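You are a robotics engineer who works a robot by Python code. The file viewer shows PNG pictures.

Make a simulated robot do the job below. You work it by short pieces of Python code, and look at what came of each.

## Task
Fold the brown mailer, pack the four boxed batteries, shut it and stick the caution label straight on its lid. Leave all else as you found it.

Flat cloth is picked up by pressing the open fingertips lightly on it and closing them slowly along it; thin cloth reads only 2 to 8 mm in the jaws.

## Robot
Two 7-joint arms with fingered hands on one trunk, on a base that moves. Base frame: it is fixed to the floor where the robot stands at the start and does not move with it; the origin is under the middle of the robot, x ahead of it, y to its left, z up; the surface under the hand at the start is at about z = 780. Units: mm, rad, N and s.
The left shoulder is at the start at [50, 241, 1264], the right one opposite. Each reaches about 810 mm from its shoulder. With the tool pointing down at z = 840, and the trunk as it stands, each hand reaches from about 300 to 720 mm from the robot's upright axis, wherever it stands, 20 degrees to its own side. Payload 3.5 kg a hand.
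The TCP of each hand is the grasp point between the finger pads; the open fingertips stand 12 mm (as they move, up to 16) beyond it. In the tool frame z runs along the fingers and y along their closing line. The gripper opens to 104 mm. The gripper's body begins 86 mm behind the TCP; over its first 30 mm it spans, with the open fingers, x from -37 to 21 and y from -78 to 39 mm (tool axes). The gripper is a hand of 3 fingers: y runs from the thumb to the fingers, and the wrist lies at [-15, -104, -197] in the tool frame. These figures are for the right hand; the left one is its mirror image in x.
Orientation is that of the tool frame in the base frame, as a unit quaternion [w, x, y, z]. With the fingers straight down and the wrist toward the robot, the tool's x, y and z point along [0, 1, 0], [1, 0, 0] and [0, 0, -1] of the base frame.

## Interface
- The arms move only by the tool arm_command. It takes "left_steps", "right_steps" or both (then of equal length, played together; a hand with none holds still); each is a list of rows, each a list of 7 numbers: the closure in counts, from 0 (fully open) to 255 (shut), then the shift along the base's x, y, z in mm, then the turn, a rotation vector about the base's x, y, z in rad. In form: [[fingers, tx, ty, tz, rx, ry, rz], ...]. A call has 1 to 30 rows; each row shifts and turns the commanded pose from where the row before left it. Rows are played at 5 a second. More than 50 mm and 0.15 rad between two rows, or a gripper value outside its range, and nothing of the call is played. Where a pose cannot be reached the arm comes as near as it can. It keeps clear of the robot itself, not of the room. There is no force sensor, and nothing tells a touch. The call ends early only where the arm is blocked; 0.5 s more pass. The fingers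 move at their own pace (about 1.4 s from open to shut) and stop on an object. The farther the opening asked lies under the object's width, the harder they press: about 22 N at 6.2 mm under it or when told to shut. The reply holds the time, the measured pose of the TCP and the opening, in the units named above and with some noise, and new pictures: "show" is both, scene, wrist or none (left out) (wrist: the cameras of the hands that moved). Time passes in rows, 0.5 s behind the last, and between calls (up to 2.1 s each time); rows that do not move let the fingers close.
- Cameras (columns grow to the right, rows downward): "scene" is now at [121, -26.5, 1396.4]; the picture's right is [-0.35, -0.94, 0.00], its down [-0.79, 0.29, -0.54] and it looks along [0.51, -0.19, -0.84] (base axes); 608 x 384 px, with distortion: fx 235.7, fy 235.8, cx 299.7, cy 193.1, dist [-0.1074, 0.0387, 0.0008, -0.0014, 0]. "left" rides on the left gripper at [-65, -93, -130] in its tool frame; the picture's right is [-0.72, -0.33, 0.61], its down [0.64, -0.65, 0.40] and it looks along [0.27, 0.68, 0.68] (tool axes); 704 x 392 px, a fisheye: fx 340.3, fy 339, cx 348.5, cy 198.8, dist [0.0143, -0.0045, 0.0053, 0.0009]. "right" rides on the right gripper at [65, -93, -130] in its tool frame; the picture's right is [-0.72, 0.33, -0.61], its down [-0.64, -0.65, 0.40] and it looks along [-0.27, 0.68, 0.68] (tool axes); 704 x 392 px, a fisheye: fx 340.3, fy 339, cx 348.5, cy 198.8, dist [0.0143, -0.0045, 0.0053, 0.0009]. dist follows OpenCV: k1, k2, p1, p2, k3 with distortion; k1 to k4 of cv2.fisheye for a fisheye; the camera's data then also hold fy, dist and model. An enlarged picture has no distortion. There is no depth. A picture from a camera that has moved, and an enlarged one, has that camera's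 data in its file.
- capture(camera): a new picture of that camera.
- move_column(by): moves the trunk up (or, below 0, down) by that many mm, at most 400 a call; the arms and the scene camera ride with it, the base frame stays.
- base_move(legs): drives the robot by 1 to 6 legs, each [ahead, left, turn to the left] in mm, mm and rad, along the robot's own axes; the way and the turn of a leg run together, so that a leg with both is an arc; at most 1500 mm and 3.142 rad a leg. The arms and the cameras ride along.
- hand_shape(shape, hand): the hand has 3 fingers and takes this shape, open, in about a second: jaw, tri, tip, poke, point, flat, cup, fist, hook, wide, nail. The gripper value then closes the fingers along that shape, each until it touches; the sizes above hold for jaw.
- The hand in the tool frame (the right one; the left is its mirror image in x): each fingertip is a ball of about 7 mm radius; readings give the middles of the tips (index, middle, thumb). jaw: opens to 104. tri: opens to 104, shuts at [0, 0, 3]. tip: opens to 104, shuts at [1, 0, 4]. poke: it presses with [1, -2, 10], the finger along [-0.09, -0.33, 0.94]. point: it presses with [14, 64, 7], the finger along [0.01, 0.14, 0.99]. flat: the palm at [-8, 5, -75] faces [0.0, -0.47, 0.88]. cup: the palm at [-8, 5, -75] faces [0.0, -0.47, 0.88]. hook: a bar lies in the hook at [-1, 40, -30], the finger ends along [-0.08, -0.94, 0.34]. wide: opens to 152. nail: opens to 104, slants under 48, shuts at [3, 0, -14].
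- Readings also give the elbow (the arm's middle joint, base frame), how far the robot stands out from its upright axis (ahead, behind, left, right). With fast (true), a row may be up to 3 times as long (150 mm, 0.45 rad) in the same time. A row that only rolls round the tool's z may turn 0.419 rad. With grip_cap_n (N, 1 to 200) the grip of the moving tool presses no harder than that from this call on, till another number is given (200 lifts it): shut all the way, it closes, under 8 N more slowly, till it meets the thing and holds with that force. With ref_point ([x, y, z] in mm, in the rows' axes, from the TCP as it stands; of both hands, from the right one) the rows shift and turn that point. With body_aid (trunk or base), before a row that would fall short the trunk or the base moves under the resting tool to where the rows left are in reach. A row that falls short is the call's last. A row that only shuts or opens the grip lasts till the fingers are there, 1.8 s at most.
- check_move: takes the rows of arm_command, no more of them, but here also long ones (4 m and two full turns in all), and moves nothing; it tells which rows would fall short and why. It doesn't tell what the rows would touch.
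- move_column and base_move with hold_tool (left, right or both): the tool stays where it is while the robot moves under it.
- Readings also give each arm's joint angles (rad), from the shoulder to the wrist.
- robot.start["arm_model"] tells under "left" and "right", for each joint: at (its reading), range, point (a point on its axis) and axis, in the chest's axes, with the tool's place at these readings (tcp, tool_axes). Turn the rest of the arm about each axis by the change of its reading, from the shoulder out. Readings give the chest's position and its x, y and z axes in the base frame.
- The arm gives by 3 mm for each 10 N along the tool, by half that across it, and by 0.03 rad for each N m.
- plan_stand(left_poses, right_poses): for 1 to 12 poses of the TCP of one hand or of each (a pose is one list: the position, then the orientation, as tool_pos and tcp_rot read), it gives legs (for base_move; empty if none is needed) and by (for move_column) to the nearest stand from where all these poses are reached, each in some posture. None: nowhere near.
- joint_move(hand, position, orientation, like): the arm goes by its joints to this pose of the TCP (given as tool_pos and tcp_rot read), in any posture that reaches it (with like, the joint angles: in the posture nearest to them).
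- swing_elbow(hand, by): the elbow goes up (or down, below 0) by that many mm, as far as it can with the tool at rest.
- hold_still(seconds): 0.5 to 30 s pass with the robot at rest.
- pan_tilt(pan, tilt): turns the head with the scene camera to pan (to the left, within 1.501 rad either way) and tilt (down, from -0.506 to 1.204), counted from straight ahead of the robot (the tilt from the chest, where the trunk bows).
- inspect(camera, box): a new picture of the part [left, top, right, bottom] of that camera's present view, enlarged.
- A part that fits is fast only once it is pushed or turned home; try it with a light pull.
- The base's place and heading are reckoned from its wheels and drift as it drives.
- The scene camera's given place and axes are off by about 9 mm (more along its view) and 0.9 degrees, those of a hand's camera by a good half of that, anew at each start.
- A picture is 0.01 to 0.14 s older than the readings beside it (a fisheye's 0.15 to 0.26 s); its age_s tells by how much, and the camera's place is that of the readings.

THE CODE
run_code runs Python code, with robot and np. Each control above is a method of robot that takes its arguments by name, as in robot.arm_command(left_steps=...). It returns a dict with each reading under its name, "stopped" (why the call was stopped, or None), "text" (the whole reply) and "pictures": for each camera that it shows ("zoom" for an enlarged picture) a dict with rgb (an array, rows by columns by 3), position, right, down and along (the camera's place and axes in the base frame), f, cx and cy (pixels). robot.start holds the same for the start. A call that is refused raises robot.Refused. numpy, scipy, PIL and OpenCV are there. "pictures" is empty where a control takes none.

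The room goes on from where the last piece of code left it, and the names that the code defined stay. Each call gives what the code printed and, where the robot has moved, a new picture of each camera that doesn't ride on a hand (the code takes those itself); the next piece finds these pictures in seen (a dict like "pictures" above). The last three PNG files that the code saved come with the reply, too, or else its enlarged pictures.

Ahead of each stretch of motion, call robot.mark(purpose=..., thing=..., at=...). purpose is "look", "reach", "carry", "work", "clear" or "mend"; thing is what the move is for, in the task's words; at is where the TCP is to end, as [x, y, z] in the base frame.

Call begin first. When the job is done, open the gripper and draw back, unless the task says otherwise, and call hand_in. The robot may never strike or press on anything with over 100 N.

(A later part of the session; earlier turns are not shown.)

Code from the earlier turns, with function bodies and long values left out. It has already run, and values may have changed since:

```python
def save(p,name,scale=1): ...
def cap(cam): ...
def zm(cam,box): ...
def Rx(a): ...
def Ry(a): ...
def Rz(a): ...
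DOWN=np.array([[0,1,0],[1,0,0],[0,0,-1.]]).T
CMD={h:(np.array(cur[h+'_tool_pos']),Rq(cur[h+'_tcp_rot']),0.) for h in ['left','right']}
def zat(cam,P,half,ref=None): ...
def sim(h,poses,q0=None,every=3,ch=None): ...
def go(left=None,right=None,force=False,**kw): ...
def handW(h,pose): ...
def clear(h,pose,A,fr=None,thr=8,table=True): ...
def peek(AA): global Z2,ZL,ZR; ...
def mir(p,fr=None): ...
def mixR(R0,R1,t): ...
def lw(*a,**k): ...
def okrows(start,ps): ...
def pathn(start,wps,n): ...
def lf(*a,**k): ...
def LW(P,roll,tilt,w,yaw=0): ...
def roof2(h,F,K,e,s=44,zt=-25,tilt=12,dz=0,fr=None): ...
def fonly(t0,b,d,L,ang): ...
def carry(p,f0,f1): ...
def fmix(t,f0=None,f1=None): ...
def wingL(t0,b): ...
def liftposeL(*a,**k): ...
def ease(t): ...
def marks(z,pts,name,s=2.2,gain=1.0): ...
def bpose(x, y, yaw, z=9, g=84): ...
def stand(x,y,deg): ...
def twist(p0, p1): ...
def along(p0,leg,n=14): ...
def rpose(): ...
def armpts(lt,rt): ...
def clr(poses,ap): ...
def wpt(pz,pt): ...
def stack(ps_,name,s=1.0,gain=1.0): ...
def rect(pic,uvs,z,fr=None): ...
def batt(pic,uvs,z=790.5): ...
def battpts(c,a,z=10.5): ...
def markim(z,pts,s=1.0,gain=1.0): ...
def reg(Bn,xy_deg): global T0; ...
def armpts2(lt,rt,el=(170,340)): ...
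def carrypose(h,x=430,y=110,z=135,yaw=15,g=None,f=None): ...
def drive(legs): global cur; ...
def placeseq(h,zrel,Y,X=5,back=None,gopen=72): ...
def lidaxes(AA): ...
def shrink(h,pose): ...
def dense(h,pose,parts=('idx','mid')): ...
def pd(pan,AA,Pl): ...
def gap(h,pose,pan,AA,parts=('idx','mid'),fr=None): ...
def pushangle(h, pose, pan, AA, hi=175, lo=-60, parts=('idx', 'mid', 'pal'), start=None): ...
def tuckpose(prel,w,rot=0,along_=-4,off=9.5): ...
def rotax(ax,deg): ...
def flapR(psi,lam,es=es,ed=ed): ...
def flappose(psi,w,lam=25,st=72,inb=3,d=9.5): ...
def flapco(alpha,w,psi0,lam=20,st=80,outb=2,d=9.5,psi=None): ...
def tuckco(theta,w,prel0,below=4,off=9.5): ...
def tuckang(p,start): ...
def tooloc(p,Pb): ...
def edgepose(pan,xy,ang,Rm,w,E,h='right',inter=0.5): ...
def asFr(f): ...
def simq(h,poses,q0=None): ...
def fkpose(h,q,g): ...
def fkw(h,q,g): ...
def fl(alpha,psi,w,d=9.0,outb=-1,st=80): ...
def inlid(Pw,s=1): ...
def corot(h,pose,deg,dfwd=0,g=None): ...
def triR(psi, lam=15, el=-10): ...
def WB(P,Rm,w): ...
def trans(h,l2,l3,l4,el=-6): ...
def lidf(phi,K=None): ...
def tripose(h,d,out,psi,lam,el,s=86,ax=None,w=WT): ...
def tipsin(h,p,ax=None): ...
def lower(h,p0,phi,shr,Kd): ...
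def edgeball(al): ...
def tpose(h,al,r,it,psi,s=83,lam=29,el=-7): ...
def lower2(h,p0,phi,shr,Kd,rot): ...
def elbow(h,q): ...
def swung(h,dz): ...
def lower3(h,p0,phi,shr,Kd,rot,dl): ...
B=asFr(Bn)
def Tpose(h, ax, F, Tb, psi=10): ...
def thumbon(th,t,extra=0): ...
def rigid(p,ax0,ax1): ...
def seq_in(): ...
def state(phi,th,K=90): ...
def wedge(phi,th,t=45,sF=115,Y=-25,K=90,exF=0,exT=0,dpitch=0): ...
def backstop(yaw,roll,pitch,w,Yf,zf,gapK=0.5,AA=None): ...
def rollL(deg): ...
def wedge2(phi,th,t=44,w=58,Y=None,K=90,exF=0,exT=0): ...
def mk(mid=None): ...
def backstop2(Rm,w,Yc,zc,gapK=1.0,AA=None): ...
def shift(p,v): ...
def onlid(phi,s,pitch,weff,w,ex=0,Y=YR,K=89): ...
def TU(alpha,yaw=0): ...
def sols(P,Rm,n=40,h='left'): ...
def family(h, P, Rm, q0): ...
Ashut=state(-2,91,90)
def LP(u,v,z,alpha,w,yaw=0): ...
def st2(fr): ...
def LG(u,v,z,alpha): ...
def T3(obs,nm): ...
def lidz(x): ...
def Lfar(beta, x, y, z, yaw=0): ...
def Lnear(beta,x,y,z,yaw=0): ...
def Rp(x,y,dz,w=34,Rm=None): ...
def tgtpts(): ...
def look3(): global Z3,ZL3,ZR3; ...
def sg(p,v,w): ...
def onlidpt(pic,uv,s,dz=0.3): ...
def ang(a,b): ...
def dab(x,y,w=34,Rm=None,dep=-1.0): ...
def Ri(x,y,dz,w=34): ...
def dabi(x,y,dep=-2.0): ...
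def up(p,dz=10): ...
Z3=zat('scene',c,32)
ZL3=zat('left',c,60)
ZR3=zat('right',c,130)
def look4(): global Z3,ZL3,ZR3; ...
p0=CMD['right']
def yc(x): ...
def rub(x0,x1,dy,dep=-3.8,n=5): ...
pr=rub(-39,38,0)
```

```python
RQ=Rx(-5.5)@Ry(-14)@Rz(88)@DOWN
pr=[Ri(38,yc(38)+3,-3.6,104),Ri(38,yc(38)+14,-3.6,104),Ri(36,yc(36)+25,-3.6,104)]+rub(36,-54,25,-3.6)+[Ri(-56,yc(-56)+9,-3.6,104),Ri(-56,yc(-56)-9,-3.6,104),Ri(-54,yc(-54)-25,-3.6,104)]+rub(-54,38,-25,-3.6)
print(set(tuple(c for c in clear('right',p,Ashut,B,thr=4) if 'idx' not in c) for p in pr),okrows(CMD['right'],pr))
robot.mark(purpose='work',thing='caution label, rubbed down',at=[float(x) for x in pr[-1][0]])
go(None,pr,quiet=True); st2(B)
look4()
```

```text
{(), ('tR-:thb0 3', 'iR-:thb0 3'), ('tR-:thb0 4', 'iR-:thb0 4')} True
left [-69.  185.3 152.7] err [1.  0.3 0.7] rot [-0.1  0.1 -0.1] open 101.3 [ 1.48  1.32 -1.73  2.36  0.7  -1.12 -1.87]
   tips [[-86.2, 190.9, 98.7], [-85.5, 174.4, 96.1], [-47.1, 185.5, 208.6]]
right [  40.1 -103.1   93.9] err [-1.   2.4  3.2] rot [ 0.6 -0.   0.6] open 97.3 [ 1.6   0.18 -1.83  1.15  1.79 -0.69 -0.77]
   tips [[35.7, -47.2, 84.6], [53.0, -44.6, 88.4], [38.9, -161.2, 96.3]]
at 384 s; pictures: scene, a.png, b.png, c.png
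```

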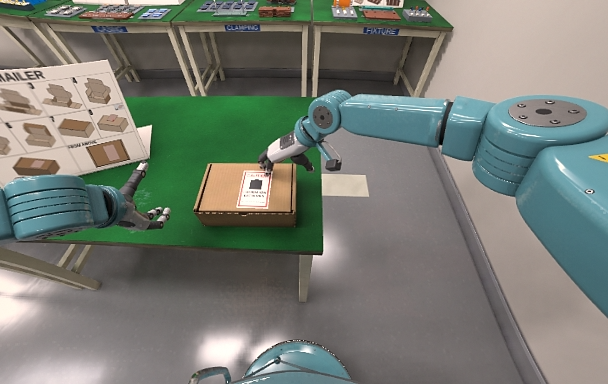

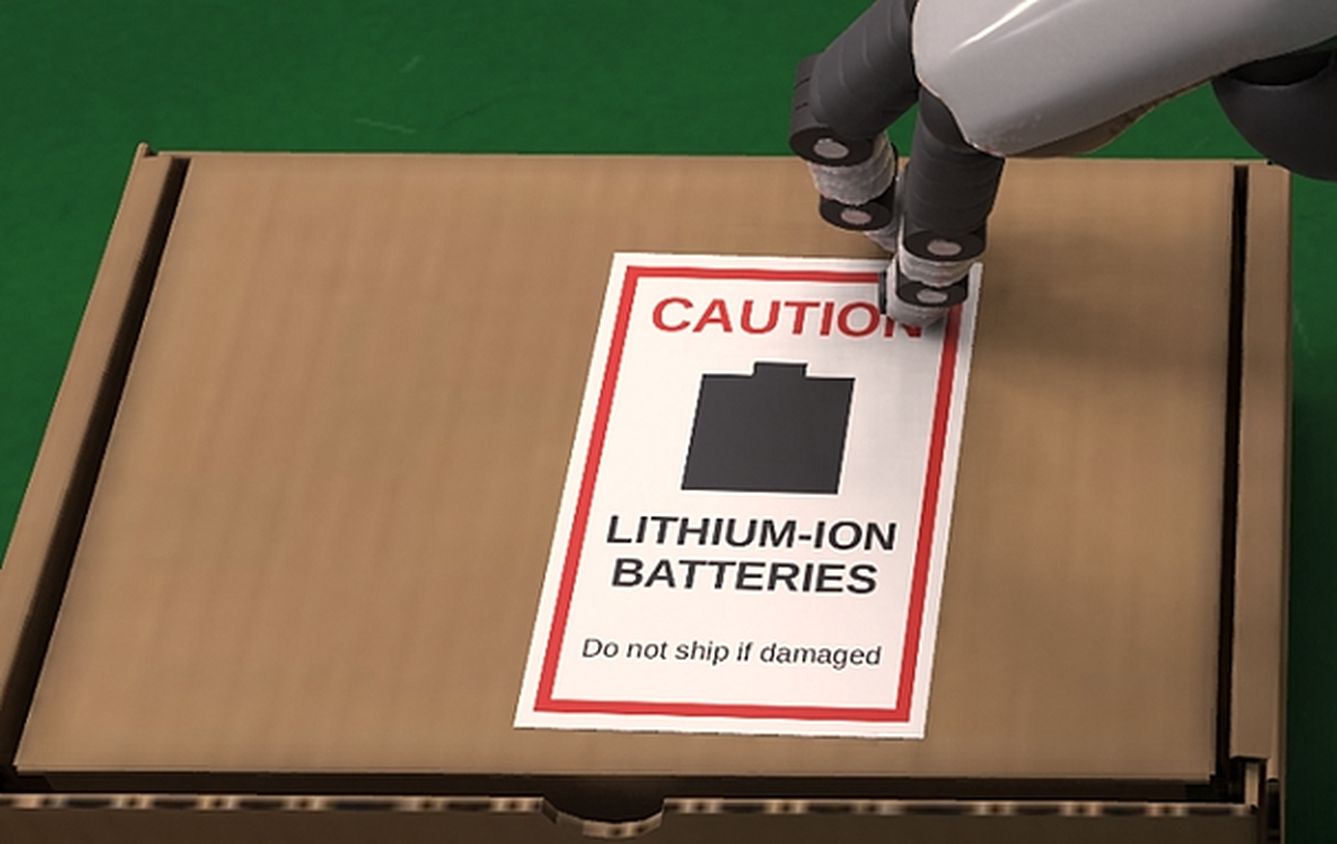

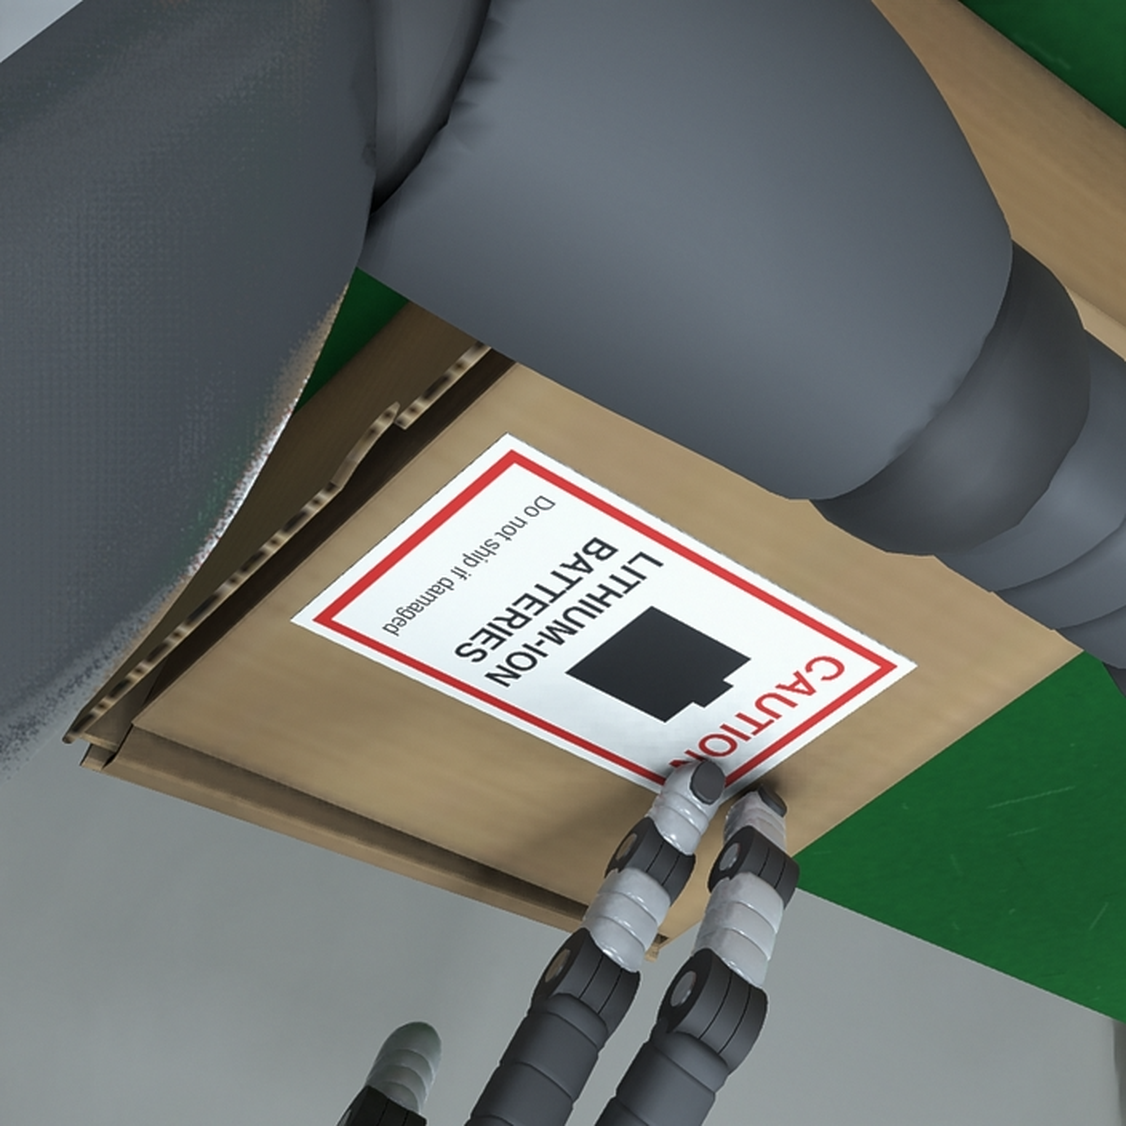

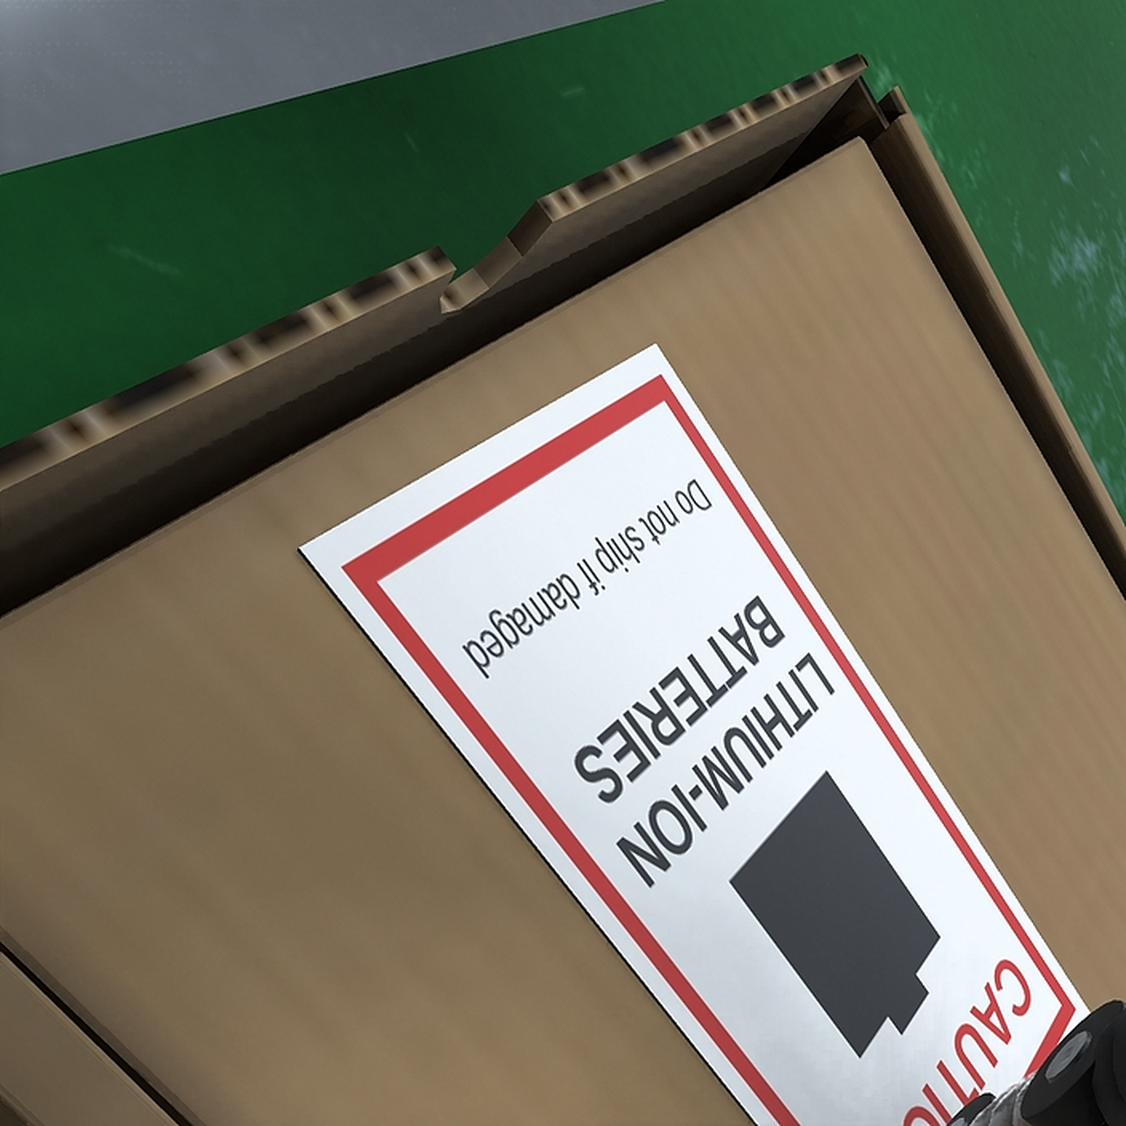

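```python
p0=CMD['right']
pRend=(B.w(np.array([-30,-270,185.])),B.R@Rz(62)@Ry(-8)@DOWN,0.0)
pr=pathn(p0,[shift(p0,[-2,-6,26]),pRend],6)
pLend=(B.w(np.array([-50,240,190.])),CMD['left'][1],0.0)
pl=pathn(CMD['left'],[pLend],len(pr))
print([clear('right',p,Ashut,B,thr=8) for p in pr],[clear('left',p,Ashut,B,thr=20) for p in pl]); sim('left',pl); sim('right',pr)
robot.mark(purpose='clear',thing='labelled mailer',at=[float(x) for x in pRend[0]])
go(pl,pr,quiet=True); st2(B)
Zf_=zm('scene',[188,152,308,232]); save(Zf_,'a.png',2.2)
save(cap('right'),'b.png',1.9); save(cap('left'),'c.png',1.9)
```

```text
[[], [], [], [], [], [], []] [[], [], [], [], [], [], []]
0 [ 1.5   1.34 -1.72  2.36  0.73 -1.11 -1.9 ] err 0.000 reach 276
3 [ 1.55  1.4  -1.7   2.32  0.83 -1.08 -2.02] err 0.000 reach 286
6 [ 1.59  1.45 -1.67  2.27  0.94 -1.05 -2.15] err 0.000 reach 298
0 [ 1.66  0.23 -1.83  1.23  1.79 -0.71 -0.71] err 0.000 reach 507
3 [ 1.77  0.5  -1.85  1.54  1.77 -0.64 -0.41] err 0.000 reach 457
6 [ 1.82  0.93 -1.88  1.86  1.77 -0.57 -0.27] err 0.000 reach 393
left [-49.4 241.  189.9] err [ 0.6  1.  -0.1] rot [-0.1  0.1 -0.2] open 101.3 [ 1.58  1.45 -1.66  2.27  0.95 -1.05 -2.16]
   tips [[-66.7, 246.6, 136.0], [-66.0, 230.1, 133.4], [-27.5, 241.3, 245.8]]
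right [ -32.7 -269.5  185.8] err [-2.7  0.5  0.8] rot [-0.  -0.4  0.2] open 98.3 [ 1.85  0.92 -1.91  1.87  1.77 -0.56 -0.26]
   tips [[-11.3, -214.3, 191.4], [3.8, -223.7, 189.6], [-59.6, -320.1, 175.5]]
at 386 s; pictures: scene, a.png, b.png, c.png
```

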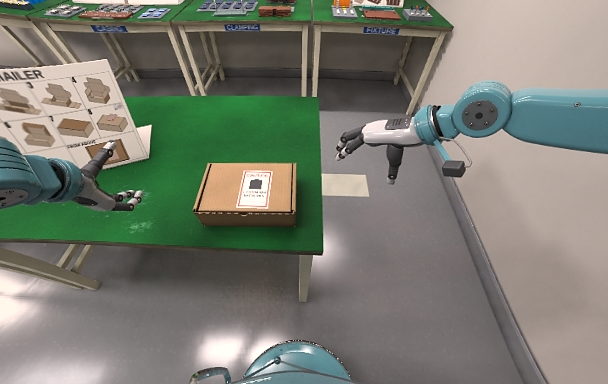

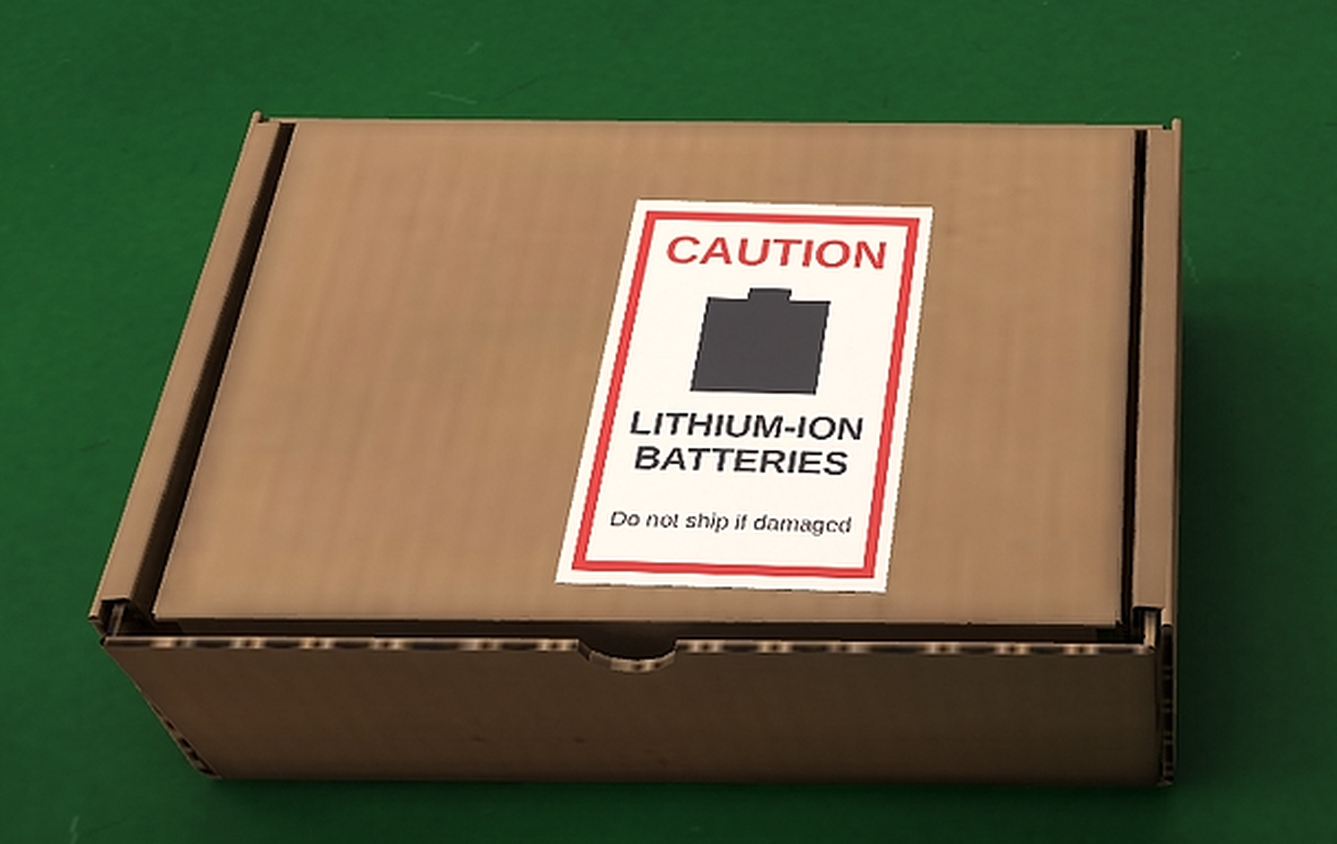

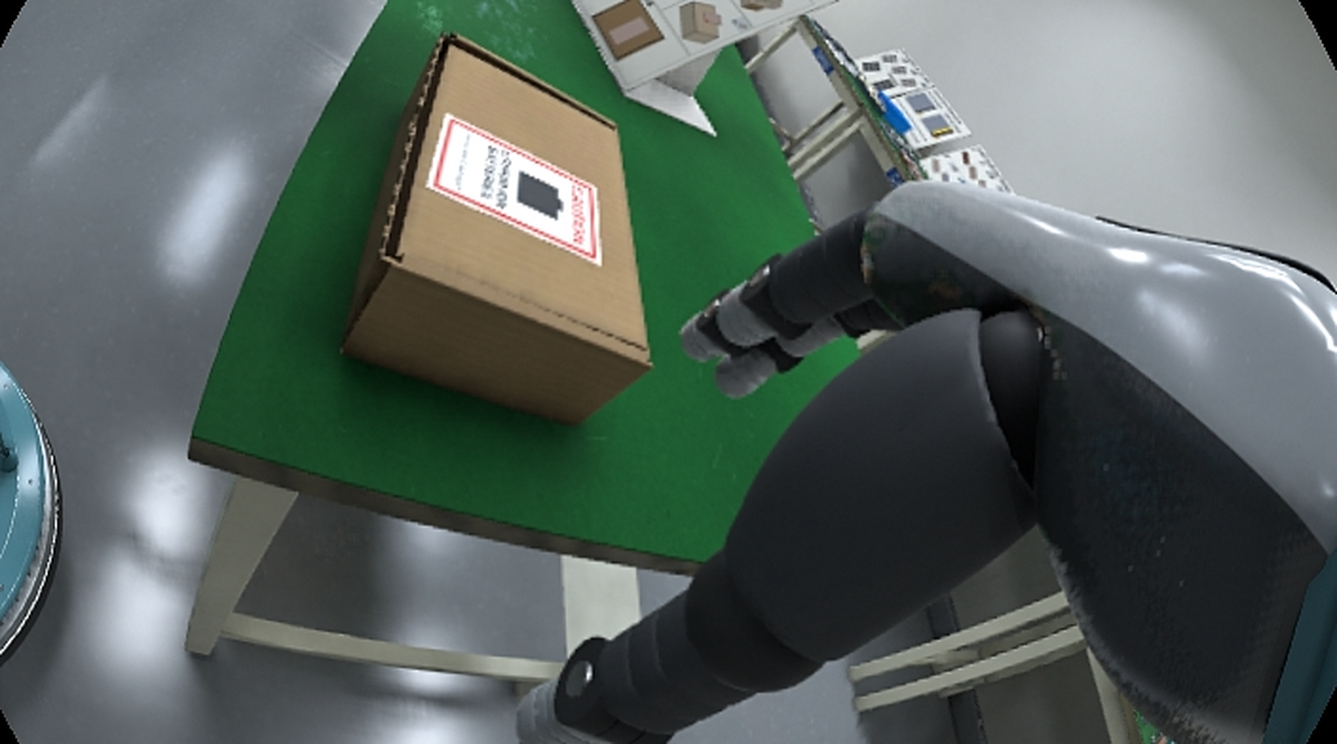

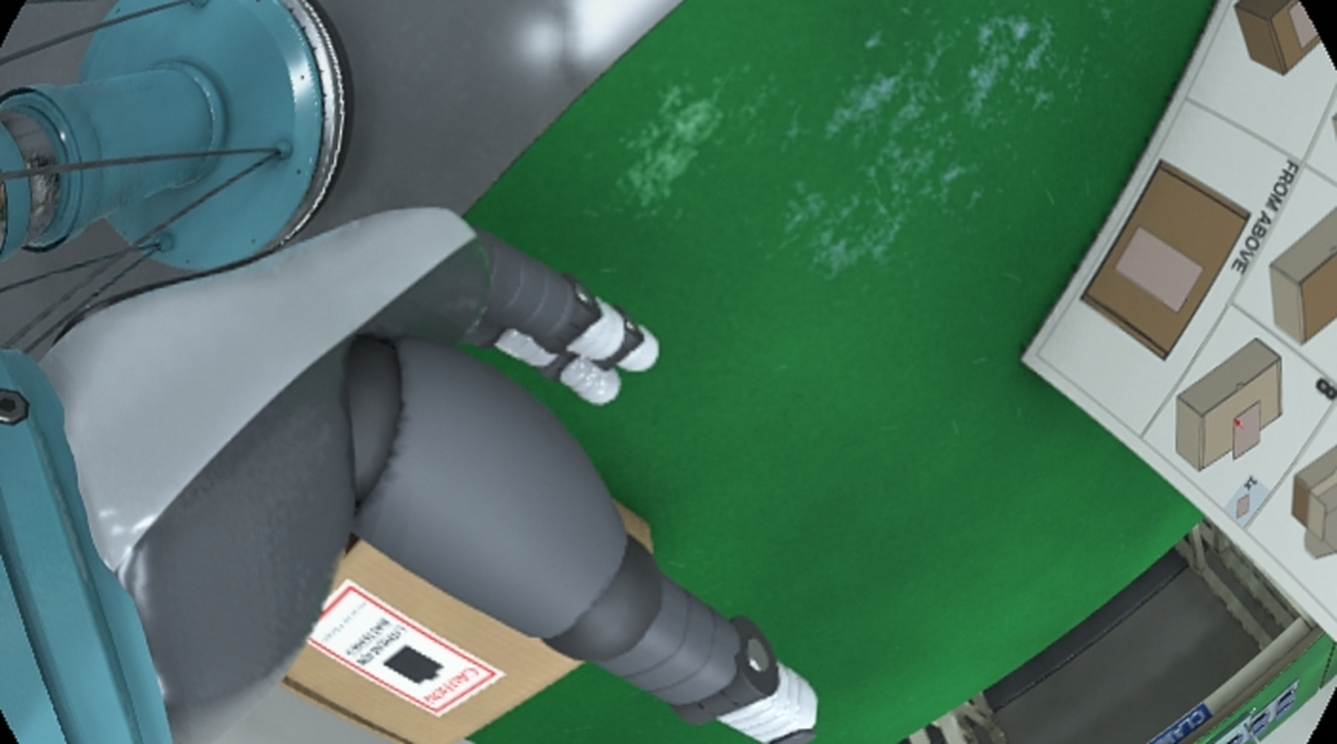

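```python
lidc=[onlidpt(Zf_,u,2.2,0) for u in [(297,123),(1135,129),(1120,624),(155,616)]]
lab=[onlidpt(Zf_,u,2.2) for u in [(637,199),(933,207),(885,592),(555,582)]]
lidc,lab=np.array(lidc),np.array(lab)
yaw=lambda c:ang(c[0]+c[1],c[2]+c[3])
print('lid',lidc[:,:2].round(1).tolist(),'label',lab[:,:2].round(1).tolist())
print('skew deg',round(yaw(lab)-yaw(lidc),2),'offset',(lab.mean(0)-lidc.mean(0))[:2].round(1))
```

```text
lid [[76.8, 109.6], [77.0, -111.3], [-72.8, -111.7], [-72.8, 109.2]] label [[51.5, 16.4], [49.7, -60.0], [-65.0, -57.3], [-63.1, 19.1]]
skew deg -1.53 offset [ -8.8 -19.4]
at 386 s; pictures: none, as the robot has not moved
```

Request:
hand_in()

```text
Handed in.
```

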